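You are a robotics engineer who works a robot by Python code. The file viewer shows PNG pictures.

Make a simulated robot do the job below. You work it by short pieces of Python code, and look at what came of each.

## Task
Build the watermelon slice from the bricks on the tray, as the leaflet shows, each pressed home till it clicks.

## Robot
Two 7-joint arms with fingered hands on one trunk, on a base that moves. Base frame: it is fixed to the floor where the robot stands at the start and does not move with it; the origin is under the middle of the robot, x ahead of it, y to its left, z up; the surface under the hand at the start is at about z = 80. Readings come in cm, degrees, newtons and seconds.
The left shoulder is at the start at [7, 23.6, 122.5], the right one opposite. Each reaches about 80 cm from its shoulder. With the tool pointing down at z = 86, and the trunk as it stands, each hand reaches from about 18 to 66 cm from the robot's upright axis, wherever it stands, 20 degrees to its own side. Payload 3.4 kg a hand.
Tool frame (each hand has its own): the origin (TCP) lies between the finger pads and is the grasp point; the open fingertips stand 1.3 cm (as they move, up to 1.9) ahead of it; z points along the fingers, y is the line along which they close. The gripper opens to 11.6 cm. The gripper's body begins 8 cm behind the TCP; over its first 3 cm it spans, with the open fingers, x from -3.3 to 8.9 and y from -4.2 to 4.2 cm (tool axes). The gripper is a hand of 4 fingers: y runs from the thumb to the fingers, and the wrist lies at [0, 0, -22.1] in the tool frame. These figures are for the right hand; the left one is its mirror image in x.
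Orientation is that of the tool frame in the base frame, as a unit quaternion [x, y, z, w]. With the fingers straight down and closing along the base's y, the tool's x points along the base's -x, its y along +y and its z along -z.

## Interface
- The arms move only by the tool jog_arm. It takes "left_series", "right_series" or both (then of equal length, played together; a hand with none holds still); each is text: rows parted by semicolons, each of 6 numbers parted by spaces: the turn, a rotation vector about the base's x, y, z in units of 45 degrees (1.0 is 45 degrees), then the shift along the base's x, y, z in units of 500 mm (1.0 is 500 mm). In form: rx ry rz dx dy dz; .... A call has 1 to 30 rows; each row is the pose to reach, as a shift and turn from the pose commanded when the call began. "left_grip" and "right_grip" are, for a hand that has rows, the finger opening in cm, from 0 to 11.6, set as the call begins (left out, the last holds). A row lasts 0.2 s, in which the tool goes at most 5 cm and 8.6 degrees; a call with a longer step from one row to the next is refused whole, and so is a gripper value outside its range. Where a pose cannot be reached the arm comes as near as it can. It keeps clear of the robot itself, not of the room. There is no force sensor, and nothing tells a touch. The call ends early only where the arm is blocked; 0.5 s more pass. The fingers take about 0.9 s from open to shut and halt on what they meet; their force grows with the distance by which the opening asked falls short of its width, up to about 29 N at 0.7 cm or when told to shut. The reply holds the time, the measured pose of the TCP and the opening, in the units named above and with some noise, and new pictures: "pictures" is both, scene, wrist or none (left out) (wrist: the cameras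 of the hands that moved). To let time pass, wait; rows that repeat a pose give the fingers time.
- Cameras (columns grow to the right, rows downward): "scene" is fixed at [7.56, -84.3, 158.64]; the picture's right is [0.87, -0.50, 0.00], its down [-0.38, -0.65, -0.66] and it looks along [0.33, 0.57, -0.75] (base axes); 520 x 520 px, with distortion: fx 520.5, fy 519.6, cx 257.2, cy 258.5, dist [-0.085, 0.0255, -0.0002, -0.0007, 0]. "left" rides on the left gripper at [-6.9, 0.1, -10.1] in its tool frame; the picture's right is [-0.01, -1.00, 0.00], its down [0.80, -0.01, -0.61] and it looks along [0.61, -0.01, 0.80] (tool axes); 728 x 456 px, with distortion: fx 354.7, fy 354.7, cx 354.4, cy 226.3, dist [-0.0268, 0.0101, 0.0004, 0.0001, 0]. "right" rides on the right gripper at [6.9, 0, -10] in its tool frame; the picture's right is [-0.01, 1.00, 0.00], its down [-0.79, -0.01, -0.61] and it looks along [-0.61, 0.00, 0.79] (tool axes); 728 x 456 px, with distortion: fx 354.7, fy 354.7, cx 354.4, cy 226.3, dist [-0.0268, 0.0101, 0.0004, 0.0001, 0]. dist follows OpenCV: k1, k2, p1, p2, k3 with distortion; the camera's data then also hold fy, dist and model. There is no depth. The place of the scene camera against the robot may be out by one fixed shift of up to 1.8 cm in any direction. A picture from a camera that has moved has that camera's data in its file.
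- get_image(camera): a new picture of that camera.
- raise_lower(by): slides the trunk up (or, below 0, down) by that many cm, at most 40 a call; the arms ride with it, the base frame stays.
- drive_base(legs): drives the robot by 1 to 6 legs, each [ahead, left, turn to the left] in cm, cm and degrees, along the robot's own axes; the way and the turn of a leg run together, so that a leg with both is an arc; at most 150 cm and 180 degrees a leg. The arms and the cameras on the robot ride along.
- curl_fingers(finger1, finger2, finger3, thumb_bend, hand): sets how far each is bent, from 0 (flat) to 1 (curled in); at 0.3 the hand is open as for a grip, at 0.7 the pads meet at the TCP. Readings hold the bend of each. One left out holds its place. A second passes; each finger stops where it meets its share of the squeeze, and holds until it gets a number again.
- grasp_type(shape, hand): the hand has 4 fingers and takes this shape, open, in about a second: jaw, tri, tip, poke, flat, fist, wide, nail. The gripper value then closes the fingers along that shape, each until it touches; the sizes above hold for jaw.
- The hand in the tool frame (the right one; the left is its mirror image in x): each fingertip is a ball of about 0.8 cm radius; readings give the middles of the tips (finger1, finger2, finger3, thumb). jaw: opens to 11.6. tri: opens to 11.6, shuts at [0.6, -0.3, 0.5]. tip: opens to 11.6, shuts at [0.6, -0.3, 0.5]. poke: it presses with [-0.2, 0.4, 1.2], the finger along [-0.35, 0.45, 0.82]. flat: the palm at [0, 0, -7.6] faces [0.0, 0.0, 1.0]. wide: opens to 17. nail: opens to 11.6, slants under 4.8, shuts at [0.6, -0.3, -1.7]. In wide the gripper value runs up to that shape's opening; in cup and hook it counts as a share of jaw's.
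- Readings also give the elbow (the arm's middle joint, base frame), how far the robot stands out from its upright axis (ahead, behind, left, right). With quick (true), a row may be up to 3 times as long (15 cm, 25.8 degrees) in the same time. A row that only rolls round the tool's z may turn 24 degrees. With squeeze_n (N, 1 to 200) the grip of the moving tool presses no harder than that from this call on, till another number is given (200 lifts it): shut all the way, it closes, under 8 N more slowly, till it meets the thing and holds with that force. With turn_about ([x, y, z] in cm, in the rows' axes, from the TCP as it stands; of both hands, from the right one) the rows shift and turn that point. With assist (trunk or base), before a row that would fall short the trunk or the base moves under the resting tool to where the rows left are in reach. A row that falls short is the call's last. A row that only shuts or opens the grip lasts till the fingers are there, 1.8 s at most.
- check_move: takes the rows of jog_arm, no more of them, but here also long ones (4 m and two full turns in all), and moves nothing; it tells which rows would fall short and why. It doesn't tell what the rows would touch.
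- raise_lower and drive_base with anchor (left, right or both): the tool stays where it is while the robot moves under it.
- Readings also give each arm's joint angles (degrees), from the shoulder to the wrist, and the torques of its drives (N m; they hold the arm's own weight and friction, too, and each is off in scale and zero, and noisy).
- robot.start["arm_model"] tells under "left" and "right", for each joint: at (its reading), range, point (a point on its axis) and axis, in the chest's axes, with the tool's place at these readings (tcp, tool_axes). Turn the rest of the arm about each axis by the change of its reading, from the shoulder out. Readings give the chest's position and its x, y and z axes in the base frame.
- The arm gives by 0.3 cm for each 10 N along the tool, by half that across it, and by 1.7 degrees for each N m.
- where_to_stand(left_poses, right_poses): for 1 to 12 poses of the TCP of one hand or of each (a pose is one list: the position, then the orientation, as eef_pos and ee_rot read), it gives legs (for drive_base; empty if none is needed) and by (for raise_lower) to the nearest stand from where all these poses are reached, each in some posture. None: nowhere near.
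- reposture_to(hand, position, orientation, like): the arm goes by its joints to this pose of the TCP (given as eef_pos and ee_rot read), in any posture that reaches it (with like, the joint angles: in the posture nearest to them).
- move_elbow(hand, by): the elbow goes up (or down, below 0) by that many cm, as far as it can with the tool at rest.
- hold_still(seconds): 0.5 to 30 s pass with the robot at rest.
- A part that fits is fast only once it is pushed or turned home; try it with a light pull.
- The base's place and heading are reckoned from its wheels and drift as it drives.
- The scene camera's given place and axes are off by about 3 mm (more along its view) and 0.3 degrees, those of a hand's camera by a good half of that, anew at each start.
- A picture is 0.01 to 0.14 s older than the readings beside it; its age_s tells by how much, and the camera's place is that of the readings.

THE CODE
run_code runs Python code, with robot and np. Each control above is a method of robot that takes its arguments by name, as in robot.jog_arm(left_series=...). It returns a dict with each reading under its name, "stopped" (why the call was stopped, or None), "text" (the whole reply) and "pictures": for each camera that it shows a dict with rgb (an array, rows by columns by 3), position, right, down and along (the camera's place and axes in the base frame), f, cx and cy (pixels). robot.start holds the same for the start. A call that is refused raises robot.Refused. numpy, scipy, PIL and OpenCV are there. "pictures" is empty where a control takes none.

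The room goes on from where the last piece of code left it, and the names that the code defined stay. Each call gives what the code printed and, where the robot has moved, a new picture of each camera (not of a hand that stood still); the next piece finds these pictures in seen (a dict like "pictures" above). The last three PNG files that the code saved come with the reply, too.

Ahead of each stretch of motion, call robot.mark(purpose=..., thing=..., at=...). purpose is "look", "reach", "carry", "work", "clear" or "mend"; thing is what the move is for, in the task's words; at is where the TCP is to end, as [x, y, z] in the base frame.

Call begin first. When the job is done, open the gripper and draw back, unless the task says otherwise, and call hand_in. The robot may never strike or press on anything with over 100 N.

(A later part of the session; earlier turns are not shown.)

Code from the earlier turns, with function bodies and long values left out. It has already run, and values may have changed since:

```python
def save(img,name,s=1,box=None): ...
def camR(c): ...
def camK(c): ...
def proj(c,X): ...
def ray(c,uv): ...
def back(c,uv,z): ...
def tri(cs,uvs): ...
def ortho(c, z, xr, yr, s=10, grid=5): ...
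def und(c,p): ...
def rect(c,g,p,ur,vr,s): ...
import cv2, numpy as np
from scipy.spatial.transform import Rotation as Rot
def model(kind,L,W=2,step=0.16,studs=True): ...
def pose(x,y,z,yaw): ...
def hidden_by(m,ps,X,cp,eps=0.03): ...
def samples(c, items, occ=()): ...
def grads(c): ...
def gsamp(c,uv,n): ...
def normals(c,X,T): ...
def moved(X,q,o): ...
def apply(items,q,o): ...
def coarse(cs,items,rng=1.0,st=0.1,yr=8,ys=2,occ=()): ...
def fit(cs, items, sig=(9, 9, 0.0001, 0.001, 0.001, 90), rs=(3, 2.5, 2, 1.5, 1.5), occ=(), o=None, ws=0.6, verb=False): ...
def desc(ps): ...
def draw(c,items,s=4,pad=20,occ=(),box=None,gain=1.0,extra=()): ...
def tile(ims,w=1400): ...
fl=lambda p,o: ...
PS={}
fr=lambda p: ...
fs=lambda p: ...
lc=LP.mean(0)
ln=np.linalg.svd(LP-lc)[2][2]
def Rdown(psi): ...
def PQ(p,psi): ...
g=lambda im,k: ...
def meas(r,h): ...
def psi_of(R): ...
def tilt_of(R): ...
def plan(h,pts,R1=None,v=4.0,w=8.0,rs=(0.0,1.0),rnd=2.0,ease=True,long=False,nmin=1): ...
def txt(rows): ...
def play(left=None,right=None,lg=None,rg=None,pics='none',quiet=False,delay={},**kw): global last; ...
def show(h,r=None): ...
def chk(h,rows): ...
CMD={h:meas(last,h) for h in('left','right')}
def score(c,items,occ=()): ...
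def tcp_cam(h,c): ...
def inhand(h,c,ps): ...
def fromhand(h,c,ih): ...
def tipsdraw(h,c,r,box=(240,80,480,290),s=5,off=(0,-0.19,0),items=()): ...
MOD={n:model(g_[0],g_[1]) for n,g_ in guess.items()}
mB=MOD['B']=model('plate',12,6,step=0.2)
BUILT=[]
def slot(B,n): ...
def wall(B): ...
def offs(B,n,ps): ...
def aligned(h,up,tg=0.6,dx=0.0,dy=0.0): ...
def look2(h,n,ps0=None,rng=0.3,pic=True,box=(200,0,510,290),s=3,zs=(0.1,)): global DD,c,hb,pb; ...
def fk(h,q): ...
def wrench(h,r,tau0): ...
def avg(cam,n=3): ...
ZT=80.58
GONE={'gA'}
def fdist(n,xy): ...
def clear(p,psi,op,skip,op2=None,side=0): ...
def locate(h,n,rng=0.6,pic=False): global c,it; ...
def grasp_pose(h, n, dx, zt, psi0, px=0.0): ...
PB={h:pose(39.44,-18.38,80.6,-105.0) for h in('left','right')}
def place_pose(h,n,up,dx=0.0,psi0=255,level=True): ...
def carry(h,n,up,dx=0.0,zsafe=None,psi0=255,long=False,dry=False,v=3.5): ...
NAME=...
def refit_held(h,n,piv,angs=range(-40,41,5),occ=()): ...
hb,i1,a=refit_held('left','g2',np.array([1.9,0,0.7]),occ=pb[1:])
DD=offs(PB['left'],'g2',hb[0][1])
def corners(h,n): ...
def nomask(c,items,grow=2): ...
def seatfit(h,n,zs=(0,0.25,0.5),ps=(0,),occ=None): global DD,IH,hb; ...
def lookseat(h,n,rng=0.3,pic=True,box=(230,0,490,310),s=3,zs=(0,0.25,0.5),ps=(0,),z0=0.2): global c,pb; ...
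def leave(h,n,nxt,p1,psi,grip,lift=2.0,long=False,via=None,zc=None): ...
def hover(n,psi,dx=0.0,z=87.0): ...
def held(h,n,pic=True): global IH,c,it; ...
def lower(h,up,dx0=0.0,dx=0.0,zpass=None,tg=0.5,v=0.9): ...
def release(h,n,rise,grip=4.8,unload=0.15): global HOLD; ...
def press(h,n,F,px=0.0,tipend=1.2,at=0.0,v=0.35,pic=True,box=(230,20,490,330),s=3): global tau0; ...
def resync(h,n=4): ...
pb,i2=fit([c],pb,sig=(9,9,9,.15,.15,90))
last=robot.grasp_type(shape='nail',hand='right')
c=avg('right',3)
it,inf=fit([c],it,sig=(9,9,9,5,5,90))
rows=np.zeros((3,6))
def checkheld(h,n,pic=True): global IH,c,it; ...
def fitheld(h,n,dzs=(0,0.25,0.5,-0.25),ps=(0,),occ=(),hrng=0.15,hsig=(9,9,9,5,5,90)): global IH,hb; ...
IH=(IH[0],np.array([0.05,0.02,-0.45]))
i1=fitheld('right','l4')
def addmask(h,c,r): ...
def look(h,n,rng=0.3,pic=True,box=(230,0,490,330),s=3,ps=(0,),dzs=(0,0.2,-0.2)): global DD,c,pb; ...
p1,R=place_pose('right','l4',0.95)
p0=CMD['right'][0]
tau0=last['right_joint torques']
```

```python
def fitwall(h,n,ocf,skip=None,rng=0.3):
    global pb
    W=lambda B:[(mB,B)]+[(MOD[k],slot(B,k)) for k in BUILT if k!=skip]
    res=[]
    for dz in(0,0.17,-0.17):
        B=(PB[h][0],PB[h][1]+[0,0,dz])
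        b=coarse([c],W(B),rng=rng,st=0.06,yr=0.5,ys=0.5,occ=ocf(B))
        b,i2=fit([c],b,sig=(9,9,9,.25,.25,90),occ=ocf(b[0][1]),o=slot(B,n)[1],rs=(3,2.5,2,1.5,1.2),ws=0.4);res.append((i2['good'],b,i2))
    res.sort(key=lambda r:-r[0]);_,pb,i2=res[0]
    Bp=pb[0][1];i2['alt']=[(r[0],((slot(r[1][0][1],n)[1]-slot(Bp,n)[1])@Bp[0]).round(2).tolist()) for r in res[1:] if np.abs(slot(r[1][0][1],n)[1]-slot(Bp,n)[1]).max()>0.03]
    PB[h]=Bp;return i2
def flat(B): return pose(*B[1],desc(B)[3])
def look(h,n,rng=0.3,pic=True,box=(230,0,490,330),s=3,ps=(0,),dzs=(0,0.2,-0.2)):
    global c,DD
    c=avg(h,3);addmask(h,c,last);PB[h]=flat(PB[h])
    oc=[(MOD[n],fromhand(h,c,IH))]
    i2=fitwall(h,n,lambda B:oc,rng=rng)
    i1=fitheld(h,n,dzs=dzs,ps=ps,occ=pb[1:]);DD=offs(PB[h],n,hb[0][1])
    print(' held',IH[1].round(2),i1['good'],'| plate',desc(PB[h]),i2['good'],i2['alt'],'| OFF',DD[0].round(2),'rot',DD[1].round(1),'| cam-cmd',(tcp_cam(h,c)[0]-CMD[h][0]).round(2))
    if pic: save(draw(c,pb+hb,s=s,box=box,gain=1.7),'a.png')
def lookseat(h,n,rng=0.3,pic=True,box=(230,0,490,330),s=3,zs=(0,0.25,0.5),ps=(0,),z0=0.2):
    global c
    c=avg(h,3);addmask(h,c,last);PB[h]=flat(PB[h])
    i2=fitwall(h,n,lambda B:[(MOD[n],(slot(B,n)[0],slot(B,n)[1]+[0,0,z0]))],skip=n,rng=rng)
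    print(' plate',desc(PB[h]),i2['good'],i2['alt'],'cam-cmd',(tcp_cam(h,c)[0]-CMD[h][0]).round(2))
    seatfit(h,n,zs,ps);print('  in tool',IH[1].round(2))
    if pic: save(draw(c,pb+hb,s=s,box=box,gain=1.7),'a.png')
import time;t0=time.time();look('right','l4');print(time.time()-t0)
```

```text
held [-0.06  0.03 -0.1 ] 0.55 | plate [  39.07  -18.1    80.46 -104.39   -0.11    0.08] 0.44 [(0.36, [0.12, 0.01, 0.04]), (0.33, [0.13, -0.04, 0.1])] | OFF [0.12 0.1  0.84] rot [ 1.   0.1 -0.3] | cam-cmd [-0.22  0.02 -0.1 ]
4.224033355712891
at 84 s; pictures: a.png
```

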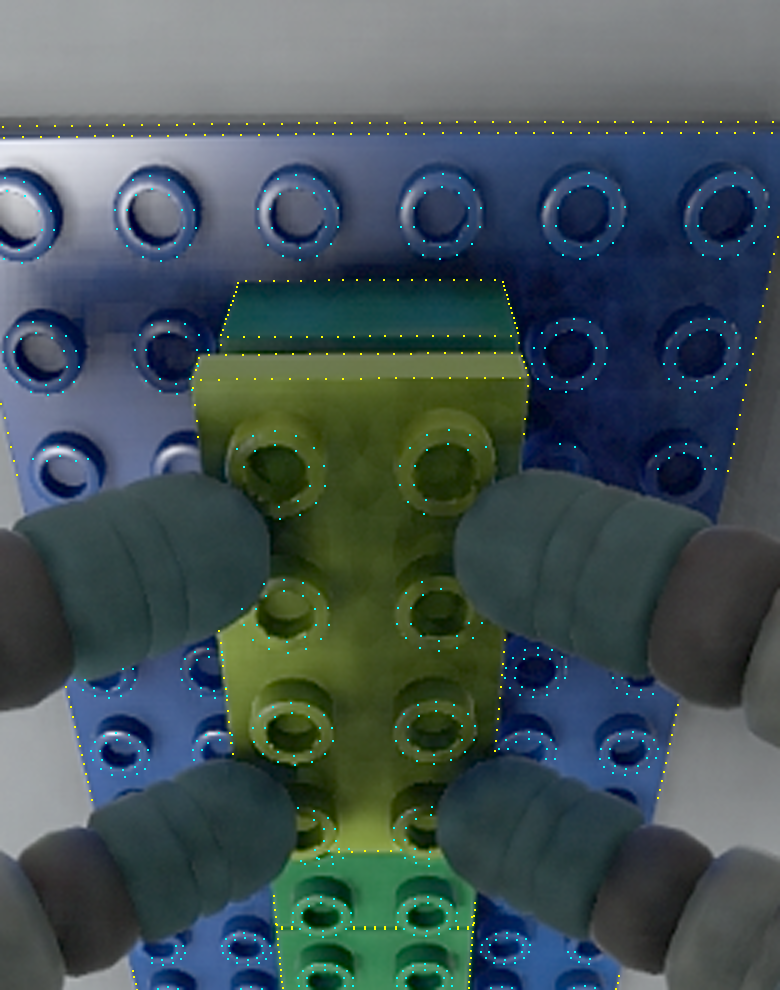

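```python
def seat(h,n,up=0.13,dx=0.0,dy=0.0,**kw):
    p1,R=aligned(h,min(0.62,DD[0][2]),tg=0.4,dx=dx,dy=dy);p2,_=aligned(h,up,tg=0.4,dx=dx,dy=dy)
    play(**{h:plan(h,[p1,p2],R,v=0.22,ease=False,rnd=0.1,rs=(0,0.3))})
    look(h,n,**kw);print(' F',wrench(h,last,tau0)[0])
seat('right','l4',pic=False)
```

```text
r t84.8 [ 38.07 -22.87  83.33] psi 256.2 err [-0.03 -0.04  0.18] [ 0.12 -0.43 -0.02] w 1.64 q [  39   44  -73  124 -130   92   74]
 held [-0.06  0.   -0.11] 0.56 | plate [  39.22  -18.27   80.49 -104.49   -0.19    0.19] 0.42 [(0.35, [0.09, 0.02, 0.04]), (0.26, [-0.16, -0.05, -0.15])] | OFF [-0.01  0.01  0.34] rot [ 1.3  0.2 -0.1] | cam-cmd [-0.09 -0.13  0.14]
 F [2.  0.1 3.6]
at 85 s; pictures: scene, right
```

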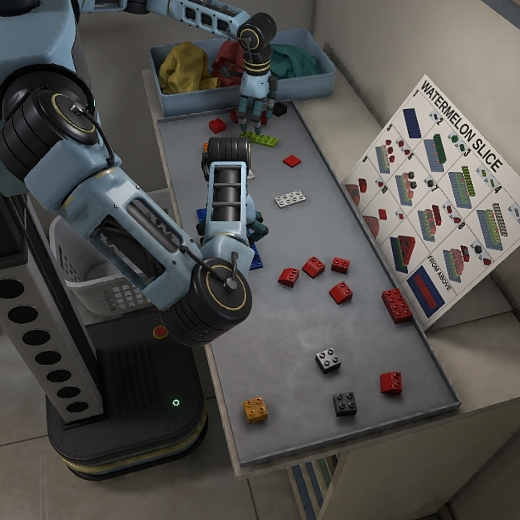

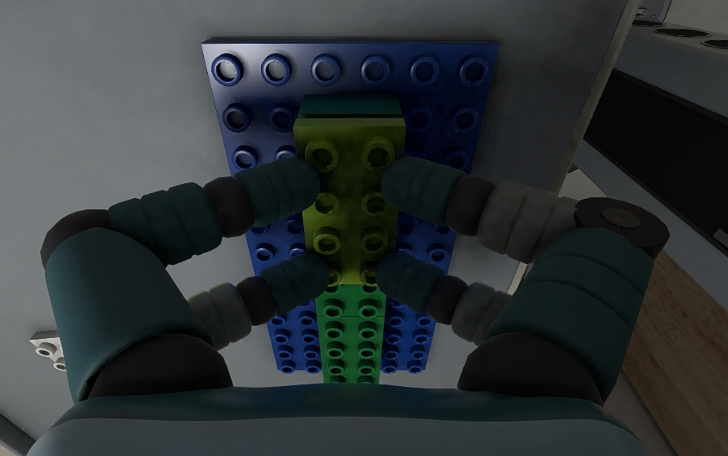

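```python
robot.mark(purpose='work',thing=NAME['l4'],at=(CMD['right'][0]+[0,0,-0.3]).round(1).tolist())
play(right=plan('right',[CMD['right'][0]+[0,0,-0.9]],v=0.25,ease=False))
print(wrench('right',last,tau0),last['right_fingertips'])
lookseat('right','l4')
```

```text
r t85.9 [ 38.17 -22.89  82.86] psi 256.2 err [ 0.07 -0.06  0.61] [ 0.03 -0.5  -0.02] w 1.81 q [  39   44  -73  123 -131   92   74]
(array([-2.2, -1.6, 19.4]), array([-0.04,  0.06, -0.07])) [[1.99, 1.69, -1.86], [-1.86, 1.59, -1.79], [-1.94, -1.56, -1.79], [1.89, -1.56, -1.77]]
 plate [  39.26  -18.25   80.53 -104.57   -0.22    0.1 ] 0.42 [(0.36, [0.12, 0.01, 0.04]), (0.32, [-0.04, -0.02, -0.06])] cam-cmd [-0.05 -0.1   0.68]
  seat 0.4 324 [-0.02  0.    0.04] [ 1.   0.3 -0. ]
  seat 0.32 325 [-0.    0.    0.13] [0.9 1.1 0. ]
  in tool [-0.06  0.   -0.21]
at 86 s; pictures: scene, right, a.png
```

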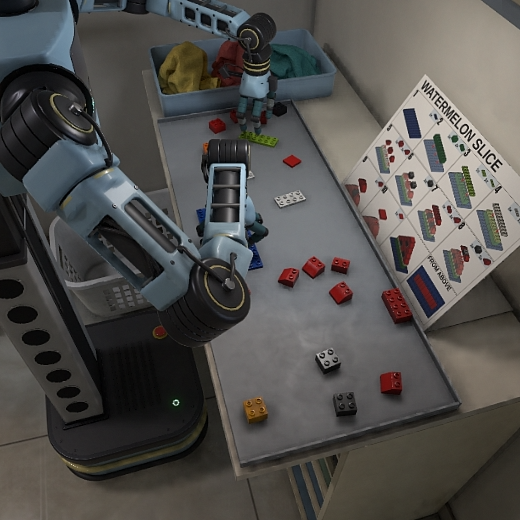

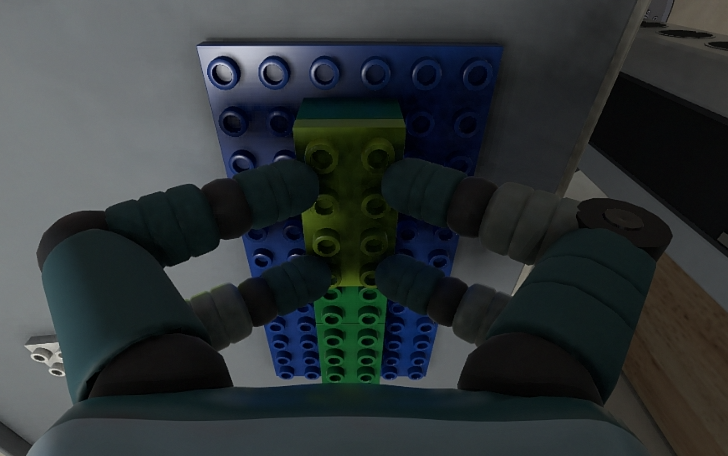

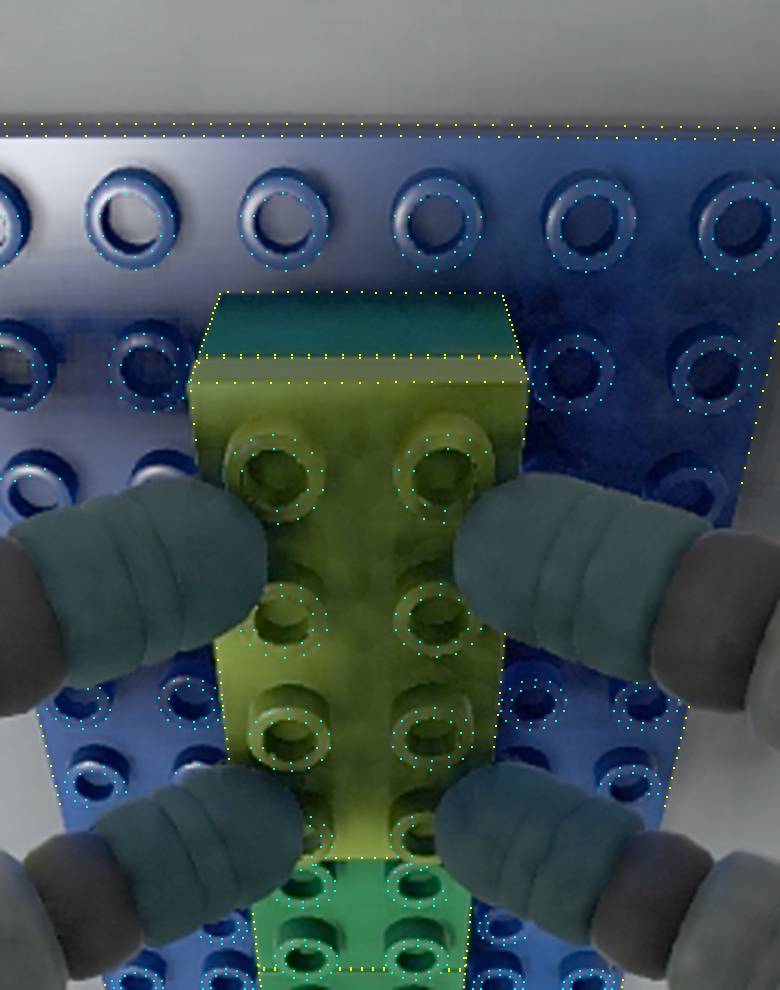

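```python
play(right=plan('right',[CMD['right'][0]+[0,0,-0.35]],v=0.2,ease=False))
print(wrench('right',last,tau0),last['right_fingertips'])
lookseat('right','l4',pic=False,zs=(0,0.1))
def letgo(h,n,unload,rise=2.2,grip=4.3):
    p0=CMD[h][0];robot.mark(purpose='clear',thing=NAME[n],at=(p0+[0,0,unload+rise]).round(1).tolist())
    dz=np.r_[unload*np.array([0.5,0.85,0.95,1.0]),unload+rise*np.array([0.15,0.5,0.85,1.0])];rows=np.zeros((len(dz),6));rows[:,5]=dz/50
    play(**{h:rows,h[0]+'g':grip})
letgo('right','l4',0.85);HOLD=False
lookseat('right','l4',zs=(0,0.2),z0=0)
```

```text
r t86.5 [ 37.93 -22.86  82.9 ] psi 256.2 err [-0.17 -0.03  1.  ] [-0.06 -0.57 -0.02] w 1.89 q [  39   44  -73  123 -131   92   74]
(array([-3.2, -3. , 27.3]), array([ 0.23, -0.06, -0.07])) [[1.91, 1.62, -1.89], [-1.89, 1.57, -1.89], [-1.94, -1.56, -1.79], [1.89, -1.58, -1.95]]
 plate [  39.19  -18.29   80.5  -104.5    -0.17    0.11] 0.43 [(0.26, [0.2, -0.03, 0.12])] cam-cmd [-0.12 -0.14  0.91]
  seat 0.38 325 [-0.02  0.01  0.  ] [ 0.5  0.  -0. ]
  seat 0.38 325 [-0.02  0.01 -0.  ] [ 0.5  0.  -0. ]
  in tool [-0.06 -0.   -0.26]
r t88.5 [ 38.1  -23.11  84.94] psi 256.2 err [-0.   -0.28 -0.01] [ 0.03 -0.5  -0.02] w 4.27 q [  40   44  -71  126 -128   94   75]
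 plate [  39.18  -18.4    80.61 -104.45   -0.17    0.07] 0.41 [(0.32, [-0.04, -0.02, -0.08])] cam-cmd [-0.07 -0.34  0.09]
  seat 0.61 329 [-0.01 -0.01  0.01] [-0.2  0.1 -0. ]
  seat 0.61 329 [-0.01 -0.01  0.01] [-0.2  0.1 -0. ]
  in tool [-0.11  0.08  1.84]
at 88 s; pictures: scene, right, a.png
```

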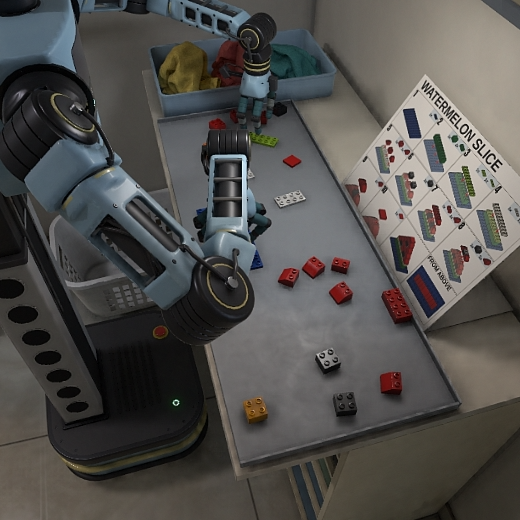

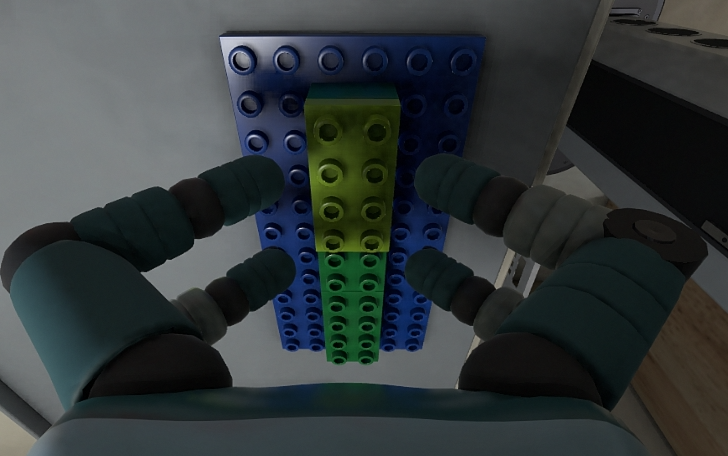

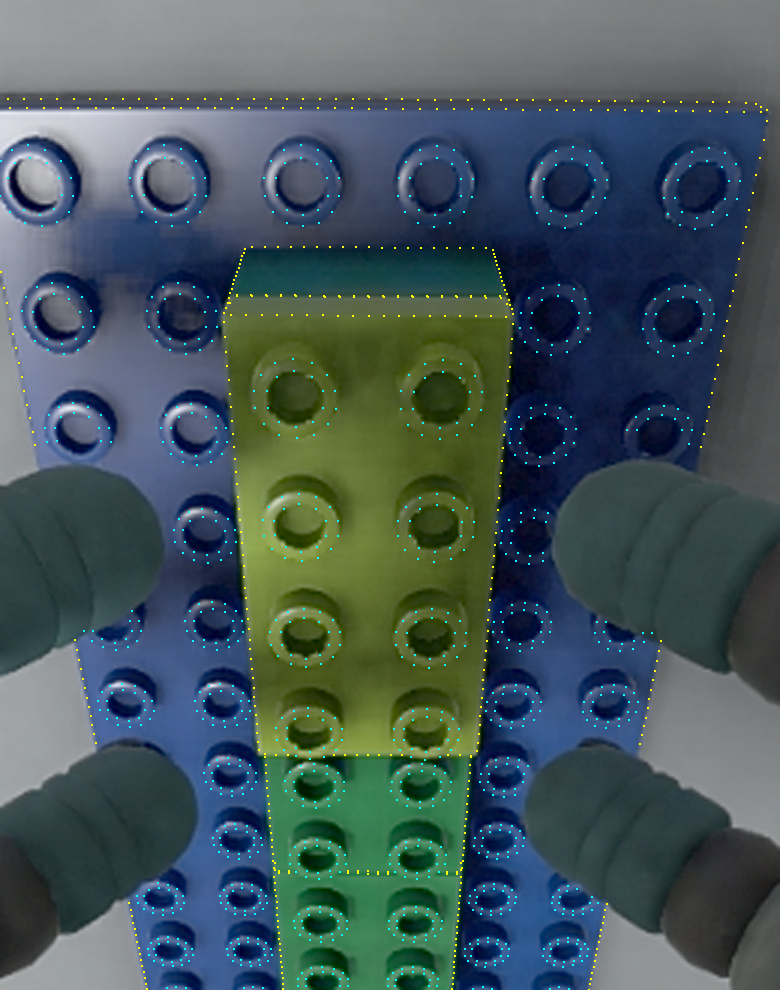

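```python
BUILT.append('l4');GONE.add('l4')
def gp(n,psi,dx,px,z):
    R,t=PS[n];return np.r_[(t+R@[px,0,0]-Rdown(psi)@[dx,0,0])[:2],z]
def travel(h,nxt,p1,psi,grip=None,long=False,zc=None,via=None):
    p0=CMD[h][0];p1=np.array(p1,float);d=p1-p0;d[2]=0;u=d/np.linalg.norm(d);zc=zc or max(p0[2]+1.2,p1[2]+1.5)
    pts=[np.r_[(p0+u*2.5)[:2],zc]]+([] if via is None else [via])+[np.r_[(p1-u*3)[:2],max(p1[2]+1.5,min(zc,p1[2]+3))],p1]
    rows=plan(h,pts,Rdown(psi),rs=(0.05,0.95),long=long,rnd=3);t=chk(h,rows).split('\n')[0]
    if 'every row' not in t: print('NOT MOVED',t);return
    robot.mark(purpose='reach',thing=NAME[nxt],at=p1.round(1).tolist())
    play(**{h:rows,h[0]+'g':grip})
travel('right','s5',gp('s5',177,-1.9,-0.4,84.8),177)
robot.mark(purpose='reach',thing=NAME['l6'],at=[61.7,7.9,80.1])
last=robot.grasp_type(shape='nail',hand='left')
locate('left','l6')
pt,Rt=tcp_cam('left',c);p0=CMD['left'][0];d=PS['l6'][1]-pt;d[2]=0
play(left=plan('left',[p0+d+[0,0,-3.0]],v=0.7),lg=4.2,squeeze_n=5);print(last['left_fingertips'])
locate('left','l6');print(inhand('left',c,PS['l6'])[1])
```

```text
r t91.3 [ 48.68 -42.61  84.75] psi 176.9 err [-0.03 -0.08 -0.05] [-0.12 -0.11 -0.09] w 4.27 q [  40   51  -51   96 -119   89  114]
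l6 [ 61.86   7.95  80.67 -52.1 ] 0.67 cam-cmd [-0.05  0.35  0.21] dpsi -0.01
l t93.8 [61.89  7.6  83.46] psi 308.0 err [-0.03  0.   -0.04] [0.41 0.06 0.05] w 4.81 q [  60   47  -78   92 -111   80   95]
[[-1.93, 2.82, -1.2], [1.97, 2.8, -1.19], [1.89, -2.82, -1.28], [-1.92, -2.66, -1.39]]
l6 [ 61.79   7.83  80.57 -52.05] 0.63 cam-cmd [-0.16  0.3   0.09] dpsi 0.04
[0.08140889 0.01683102 3.01455774]
at 94 s; pictures: scene, right, left
```

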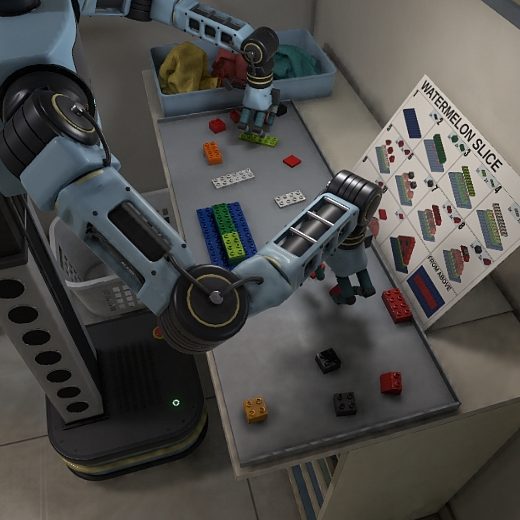

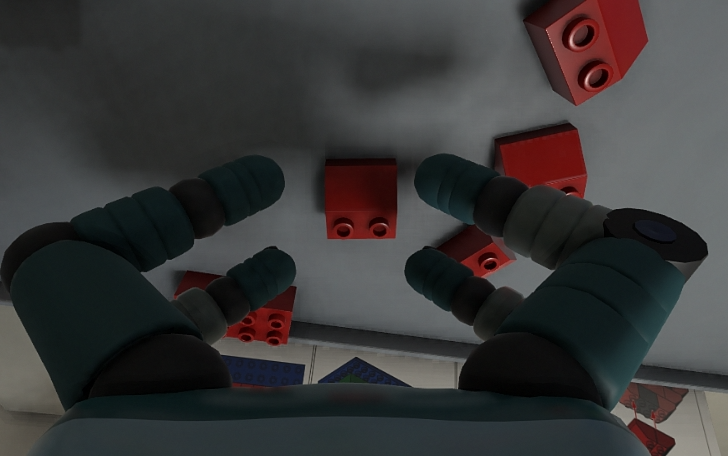

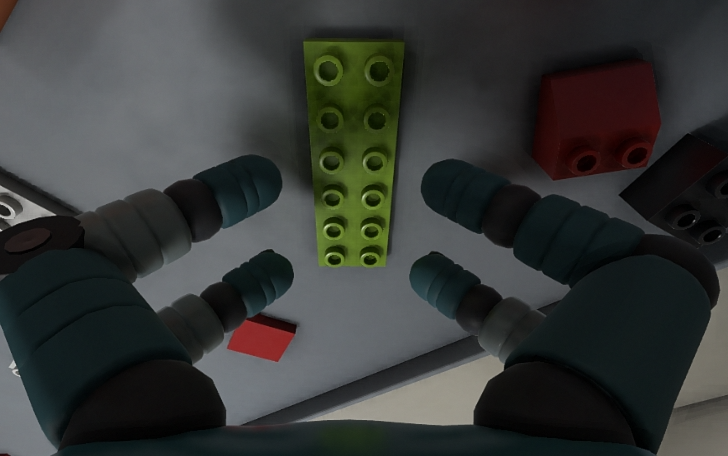

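```python
def boxdist(X,R,t,half,H):
    q=(X-t)@R;d=np.c_[np.abs(q[:,:2])-half,np.abs(q[:,2]-H/2)-H/2];return np.linalg.norm(np.maximum(d,0),axis=1)+np.minimum(d.max(1),0)
def partdist(X,m,ps):
    R,t=ps;a=m['L']*.8;b=m['W']*.8;d=boxdist(X,R,t,np.array([a,b]),m['H']);q=(X-t)@R
    if m['kind']=='slope': n,o=m['planes'][2];d=np.maximum(d,q@n-o)
    for s in m['S']:
        e=np.c_[np.hypot(q[:,0]-s[0],q[:,1]-s[1])-0.47,q[:,2]-m['H']-0.45];d=np.minimum(d,np.linalg.norm(np.maximum(e,0),axis=1)+np.minimum(e.max(1),0))
    return d
def fingerpts(p,R,yy):
    out=[]
    for x,y in yy:
        for sg in(1,-1):
            a=np.array([x,sg*y,-1.55]);k=np.array([x,sg*(5.0+0.62*y),-4.45]);s=np.linspace(0,1,12)[:,None]
            out.append((np.vstack([a+(k-a)*s,a+[0,-sg*0.1,0.9]])@R.T+p,np.r_[0.8+0.35*s[:,0],0.3]))
    return out
def clear3(p,psi,skip,yy=((1.9,2.7),(-1.9,2.7)),R=None):
    res=[]
    for X,r in fingerpts(np.array(p),Rdown(psi) if R is None else R,yy):
        ds=[((partdist(X,MOD[n],PS[n])-r).min(),n) for n in PS if n not in GONE and n!=skip]+[((partdist(X,MOD[n],slot(PS['B'],n))-r).min(),n) for n in BUILT]
        ds.append((((X-lc)@(ln*np.sign(ln[2]))-r).min() if X[:,1].min()<-14 else 99,'leaflet'))
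        d=min(ds);res.append((round(float(d[0]),1),d[1]))
    return res
def down_to(h,n,zin,dx=0.0,px=0.0,dy=0.0,psi0=None,v=1.6,lift=None):
    # bring the tool to where the part's underside is at tool z = zin and its point px at tool x = dx
    pt,Rt=tcp_cam(h,c);R,t=PS[n];y=desc(PS[n])[3];per=90 if(MOD[n]['L']==2 and MOD[n]['kind']!='slope') else 180
    ps=psi_of(Rt) if psi0 is None else psi0;psi=y+per*np.round((ps-y)/per);Rg=Rdown(psi)
    tgt=t+R@[px,0,0]-Rg@[dx,dy,zin];pc=CMD[h][0]+tgt-pt;print(' clear',clear3(tgt,psi,n))
    Rc=Rot.from_euler('z',psi-psi_of(Rt),degrees=True).as_matrix()@CMD[h][1]
    robot.mark(purpose='reach',thing=NAME[n],at=tgt.round(1).tolist())
    hh=min(2.0,(CMD[h][0][2]-pc[2])*0.65)
    play(**{h:plan(h,[pc+[0,0,hh],pc],Rc,v=v,rs=(0,0.4),rnd=1.0)})
print(clear3(PS['l6'][1]+[0,0,-0.4],308,'l6'))
tau0=last['left_joint torques']
down_to('left','l6',-0.42);print(wrench('left',last,tau0)[0],last['left_fingertips'])
play(left=np.zeros((1,6)),lg=0,squeeze_n=5);held('left','l6',pic=False)
def liftcheck(h,n,dz=2.0,pic=True,ps=(0,)):
    global c
    robot.mark(purpose='carry',thing=NAME[n],at=(CMD[h][0]+[0,0,dz]).round(1).tolist())
    rows=np.zeros((3,6));rows[:,5]=np.array([0.25,0.6,1.0])*dz/50;play(**{h:rows})
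    c=avg(h,3);addmask(h,c,last);i1=fitheld(h,n,ps=ps);print(' held',desc(hb[0][1]),i1['good'],'in tool',IH[1].round(2),last[h+'_fingertips'])
    if pic: save(draw(c,hb,s=3,gain=1.6,pad=40),'a.png')
liftcheck('left','l6')
```

```text
[(5.3, 'w6'), (2.5, 's8'), (4.7, 'or'), (0.6, 's8')]
 clear [(5.3, 'w6'), (2.5, 's8'), (4.7, 'or'), (0.6, 's8')]
l t94.8 [61.91  7.62 80.23] psi 308.0 err [-0.04  0.09  0.16] [0.31 0.11 0.14] w 4.18 q [  57   45  -80   87 -113   76   94]
[-0.5 -0.3  2.7] [[-1.89, 2.74, -1.44], [1.85, 2.77, -1.52], [1.91, -2.67, -1.58], [-1.99, -2.72, -1.53]]
l t96.2 [61.95  7.67 80.43] psi 307.9 err [0.   0.14 0.36] [ 0.1  -0.05  0.03] w 1.75 q [  57   45  -80   87 -113   76   94]
 held [ 61.8    7.82  80.56 -52.37   0.06  -0.08] 0.52 in tool [ 0.02  0.06 -0.19] tips [[-1.83, 1.67, -1.67], [1.99, 1.7, -1.77], [1.83, -1.63, -1.7], [-1.85, -1.65, -1.8]] F [-2.   1.2  5.3]
l t97.4 [62.01  7.52 82.13] psi 307.9 err [ 0.06 -0.01  0.06] [0.15 0.05 0.03] w 0.0 q [  58   46  -79   90 -112   78   94]
 held [ 61.58   7.87  81.77 -56.1   -1.56  -1.23] 0.12 in tool [-0.14  0.14  0.34] [[-1.9, 0.79, -1.76], [1.92, 0.78, -1.72], [1.84, -0.72, -1.67], [-1.9, -0.82, -1.62]]
at 98 s; pictures: scene, left, a.png
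```

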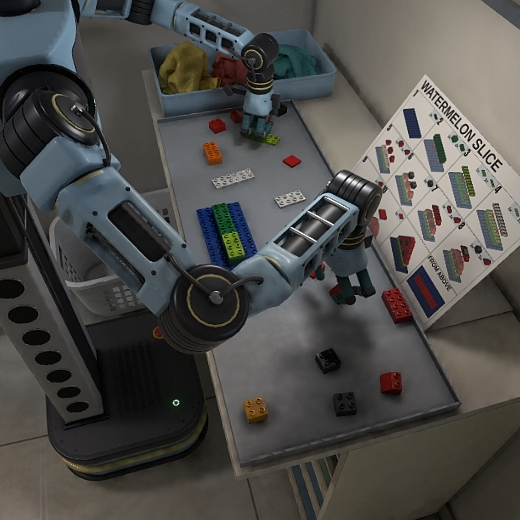

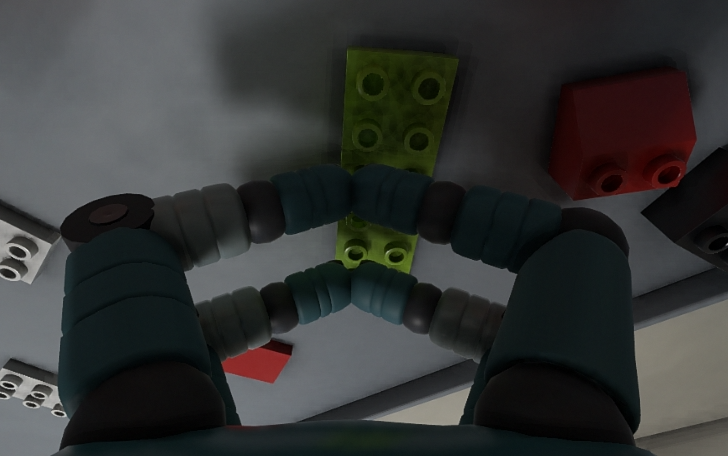

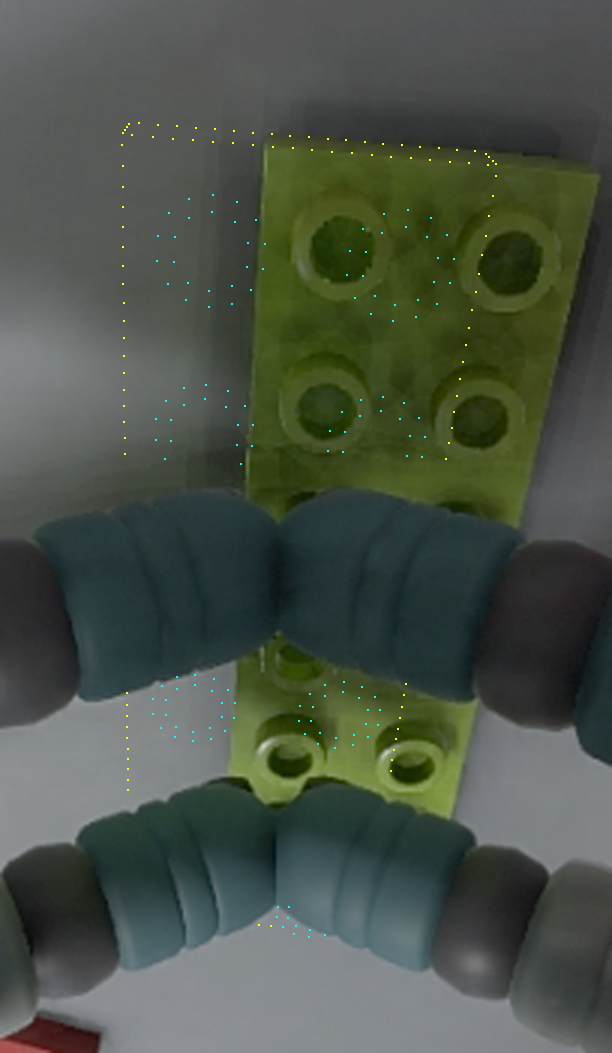

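```python
robot.mark(purpose='mend',thing=NAME['l6'],at=CMD['left'][0].round(1).tolist())
play(left=plan('left',[CMD['left'][0]+[0,0,0.5]],v=0.2,ease=False),lg=4.3,squeeze_n=20);print(last['left_fingertips'])
PS['l6']=pose(62.6,8.5,80.56,-55)
locate('left','l6',rng=1.0,pic=True);print(inhand('left',c,PS['l6'])[1]);print(clear3(PS['l6'][1]+[0,0,-0.4],desc(PS['l6'])[3],'l6'))
for n in('s8','s7'):
    it=coarse([c],[(MOD[n],PS[n])],rng=0.7,yr=6,ys=2);it,inf=fit([c],it);print(n,desc(it[0][1]),inf['good'],inf['n'])
```

```text
l t98.8 [61.92  7.53 82.75] psi 307.9 err [-0.03 -0.    0.18] [0.15 0.05 0.03] w 4.35 q [  59   47  -78   90 -112   79   95]
[[-1.9, 2.68, -1.54], [1.98, 2.72, -1.53], [1.89, -2.62, -1.55], [-1.9, -2.64, -1.45]]
l6 [ 62.65   8.43  80.5  -55.71] 0.61 cam-cmd [-0.23  0.34  0.06] dpsi 0.20
[ 0.14016456 -1.07970094  2.11784766]
[(6.1, 'w6'), (2.6, 's8'), (5.2, 'or'), (-0.0, 's8')]
s8 [ 66.69  14.97  80.58 138.82   0.     0.  ] 0.32 176
Traceback (most recent call last):
  File "code60", line 7, in <module>
    it=coarse([c],[(MOD[n],PS[n])],rng=0.7,yr=6,ys=2);it,inf=fit([c],it);print(n,desc(it[0][1]),inf['good'],inf['n'])
TypeError: 'int' object is not subscriptable
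at 99 s; pictures: scene, left, a.png
```

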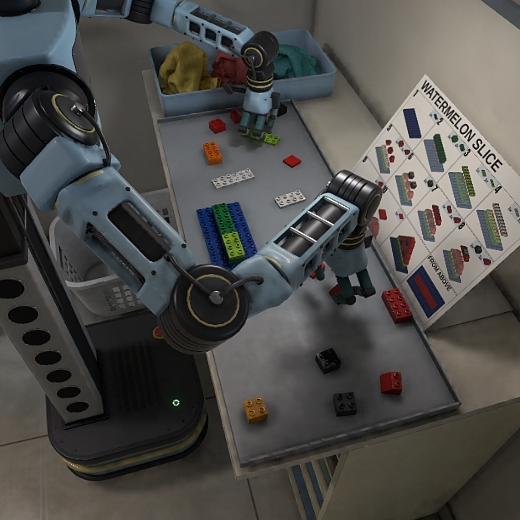

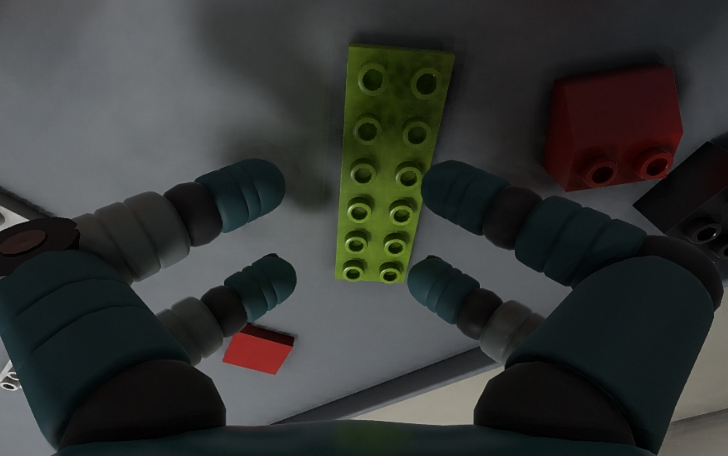

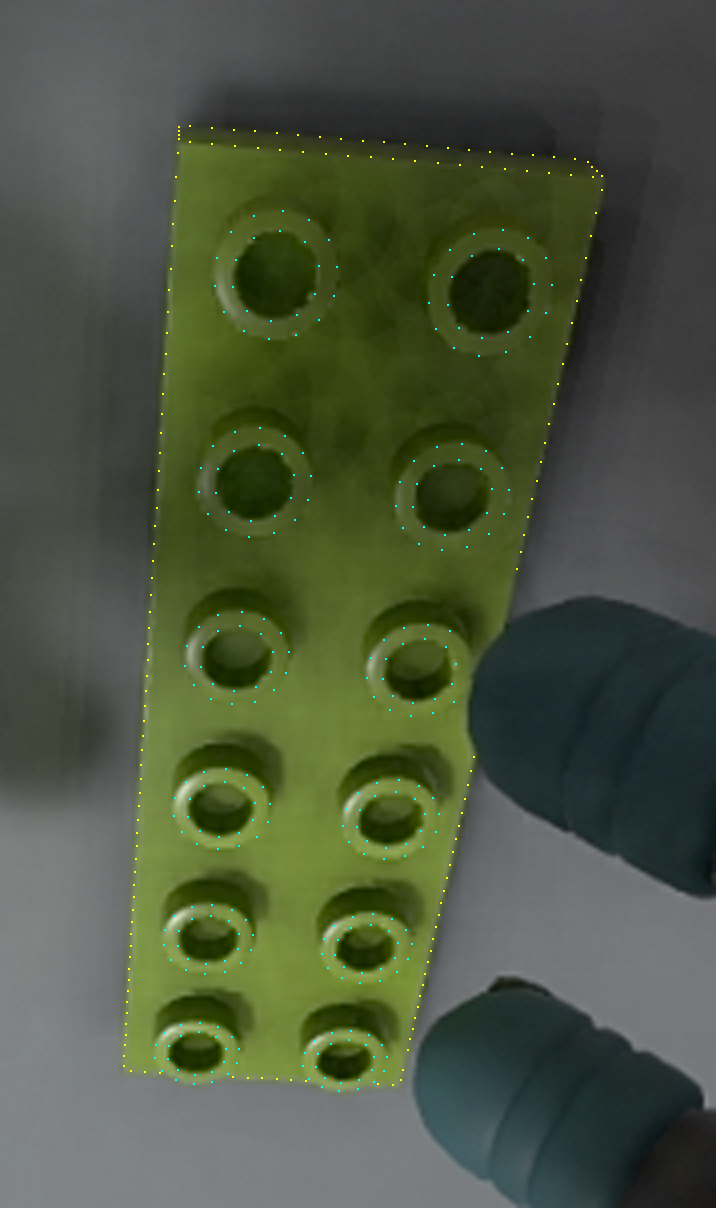

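```python
PS['s8']=pose(66.69,14.97,ZT,138.8)
tau0=last['left_joint torques']
down_to('left','l6',-0.63,dy=-0.3);print(wrench('left',last,tau0)[0],last['left_fingertips'])
play(left=np.zeros((1,6)),lg=0,squeeze_n=20);held('left','l6',pic=False)
save(tipsdraw('left',c,last,box=(230,20,490,340),s=3,off=(0,0,0),items=it),'a.png')
```

```text
clear [(5.7, 'w6'), (2.2, 's8'), (4.9, 'or'), (-0.2, 's8')]
l t99.9 [62.62  8.05 80.27] psi 304.3 err [-0.01  0.13  0.45] [0.31 0.1  0.22] w 4.25 q [  57   44  -79   85 -112   76   88]
[-0.4  2.3  8.8] [[-1.9, 2.68, -1.54], [1.98, 2.72, -1.53], [1.89, -2.62, -1.55], [-1.9, -2.64, -1.45]]
l t100.7 [62.81  8.01 80.13] psi 304.3 err [0.18 0.09 0.31] [0.36 0.2  0.22] w 2.54 q [  57   44  -79   85 -112   76   88]
 held [ 62.61   8.34  80.55 -56.09  -0.09   0.07] 0.52 in tool [-0.05 -0.07 -0.49] tips [[-1.96, 2.12, -1.73], [1.92, 2.1, -1.68], [1.94, -2.05, -1.67], [-1.95, -2.13, -1.76]] F [2.6 3.  7.1]
at 101 s; pictures: scene, left, a.png
```

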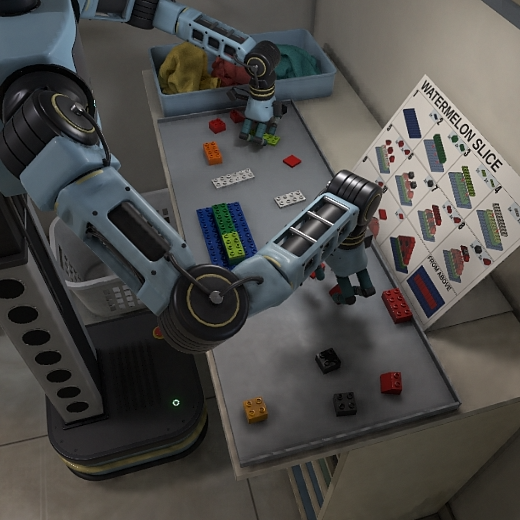

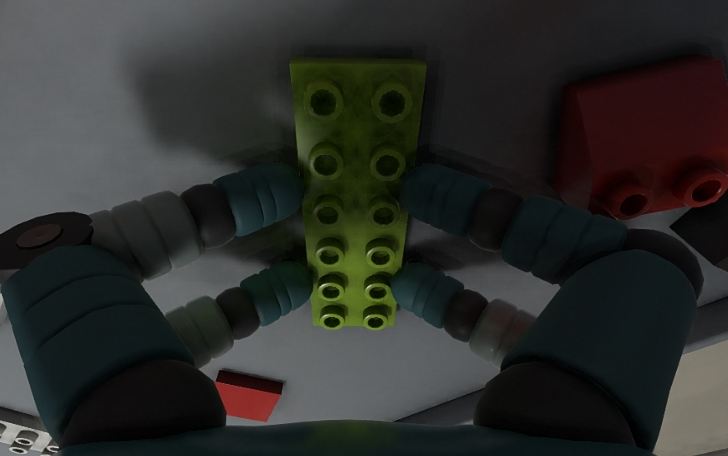

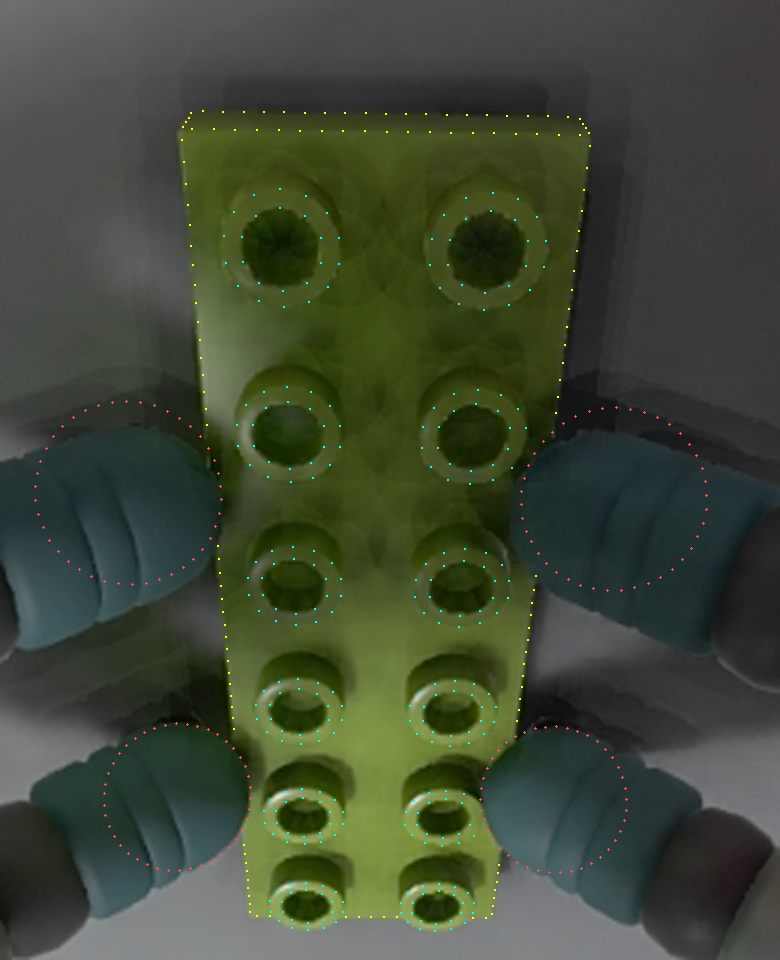

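```python
def slowlift(h,n,dz,pic=False):
    global c
    rows=np.zeros((len(dz),6));rows[:,5]=np.array(dz)/50;play(**{h:rows})
    c=avg(h,3);addmask(h,c,last);i1=fitheld(h,n);print(' held',desc(hb[0][1]),i1['good'],'in tool',IH[1].round(2),last[h+'_fingertips'],wrench(h,last,tau0)[0])
    if pic: save(tipsdraw(h,c,last,box=(230,20,490,340),s=3,off=(0,0,0),items=hb),'a.png')
robot.mark(purpose='carry',thing=NAME['l6'],at=(CMD['left'][0]+[0,0,2]).round(1).tolist())
slowlift('left','l6',[0.12,0.24,0.36,0.45],pic=True)
```

```text
l t102.1 [62.59  7.87 80.86] psi 304.1 err [-0.04 -0.05  0.59] [ 0.25 -0.26 -0.04] w 0.02 q [  58   45  -79   86 -112   76   89]
 held [ 62.68   8.22  80.69 -57.62   0.62   1.26] 0.18 in tool [-0.07 -0.3   0.12] [[-1.96, 0.6, -1.8], [1.93, 0.57, -1.94], [1.83, -0.75, -1.84], [-1.87, -0.76, -1.69]] [ 0.5  1.1 14.3]
at 102 s; pictures: scene, left, a.png
```

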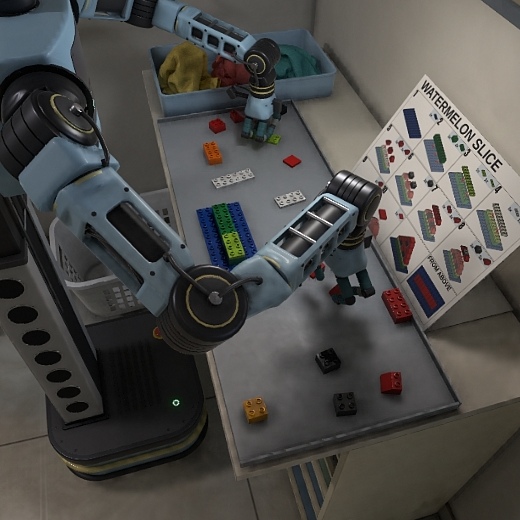

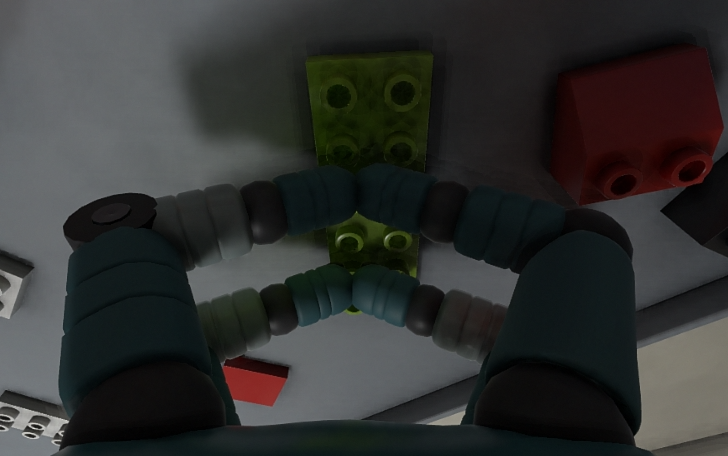

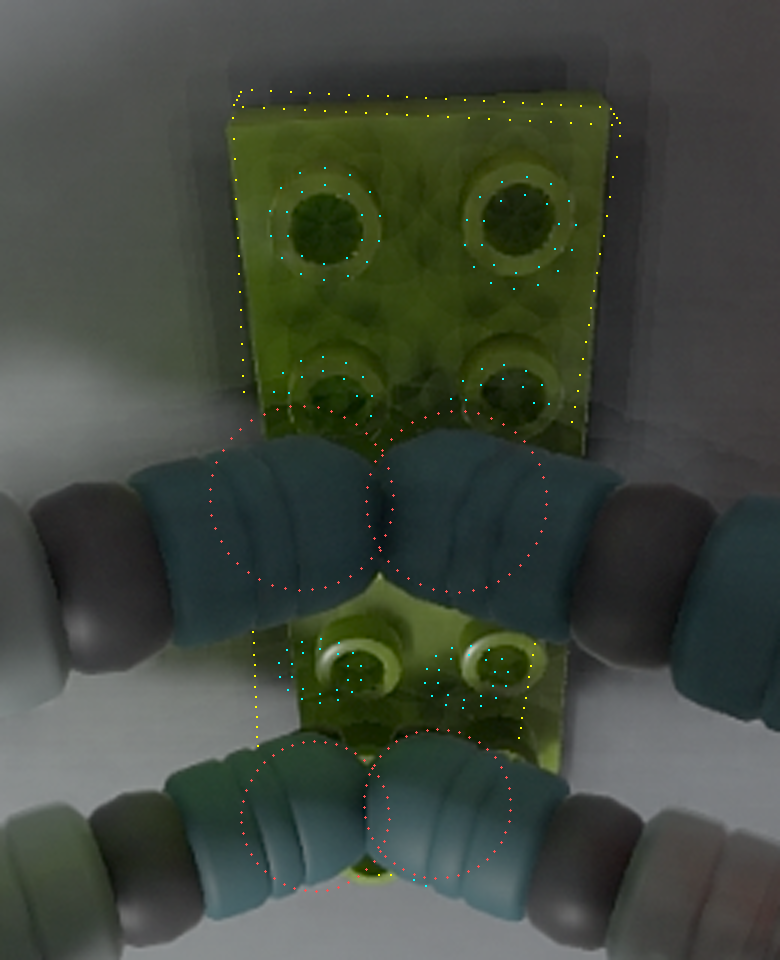

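```python
robot.mark(purpose='mend',thing=NAME['l6'],at=(CMD['left'][0]+[0,0,2.2]).round(1).tolist())
rows=np.zeros((5,6));rows[:,5]=np.array([0.9,1.7,2.2,2.3,2.3])/50;play(left=rows,lg=4.3)
PS['l6']=pose(62.95,8.6,80.56,-53.5)
locate('left','l6',rng=0.8,pic=False);print(inhand('left',c,PS['l6'])[1],last['left_fingertips']);print(clear3(PS['l6'][1]+[0,0,-0.4],desc(PS['l6'])[3],'l6'))
it8=coarse([c],[(MOD['s8'],PS['s8'])],rng=0.5,yr=6,ys=2);it8,inf=fit([c],it8);print(desc(it8[0][1]),inf['good'])
save(draw(c,it+it8,s=2.5,box=(230,0,728,340),gain=1.7),'a.png')
```

```text
l t103.2 [62.71  7.91 82.67] psi 304.1 err [ 0.08 -0.01  0.1 ] [ 0.51 -0.01 -0.04] w 4.32 q [  59   46  -78   88 -111   78   89]
l6 [ 63.02   8.45  80.66 -52.58] 0.6 cam-cmd [-0.07  0.23  0.1 ] dpsi -0.01
[ 0.01249243 -0.54345174  2.00096429] [[-1.9, 2.76, -1.55], [1.88, 2.7, -1.43], [1.86, -2.74, -1.58], [-1.99, -2.65, -1.47]]
[(5.9, 't'), (2.2, 's8'), (5.8, 'or'), (-0.1, 's8')]
[ 66.92  14.93  80.58 138.84  -0.    -0.  ] 0.42
at 103 s; pictures: scene, left, a.png
```

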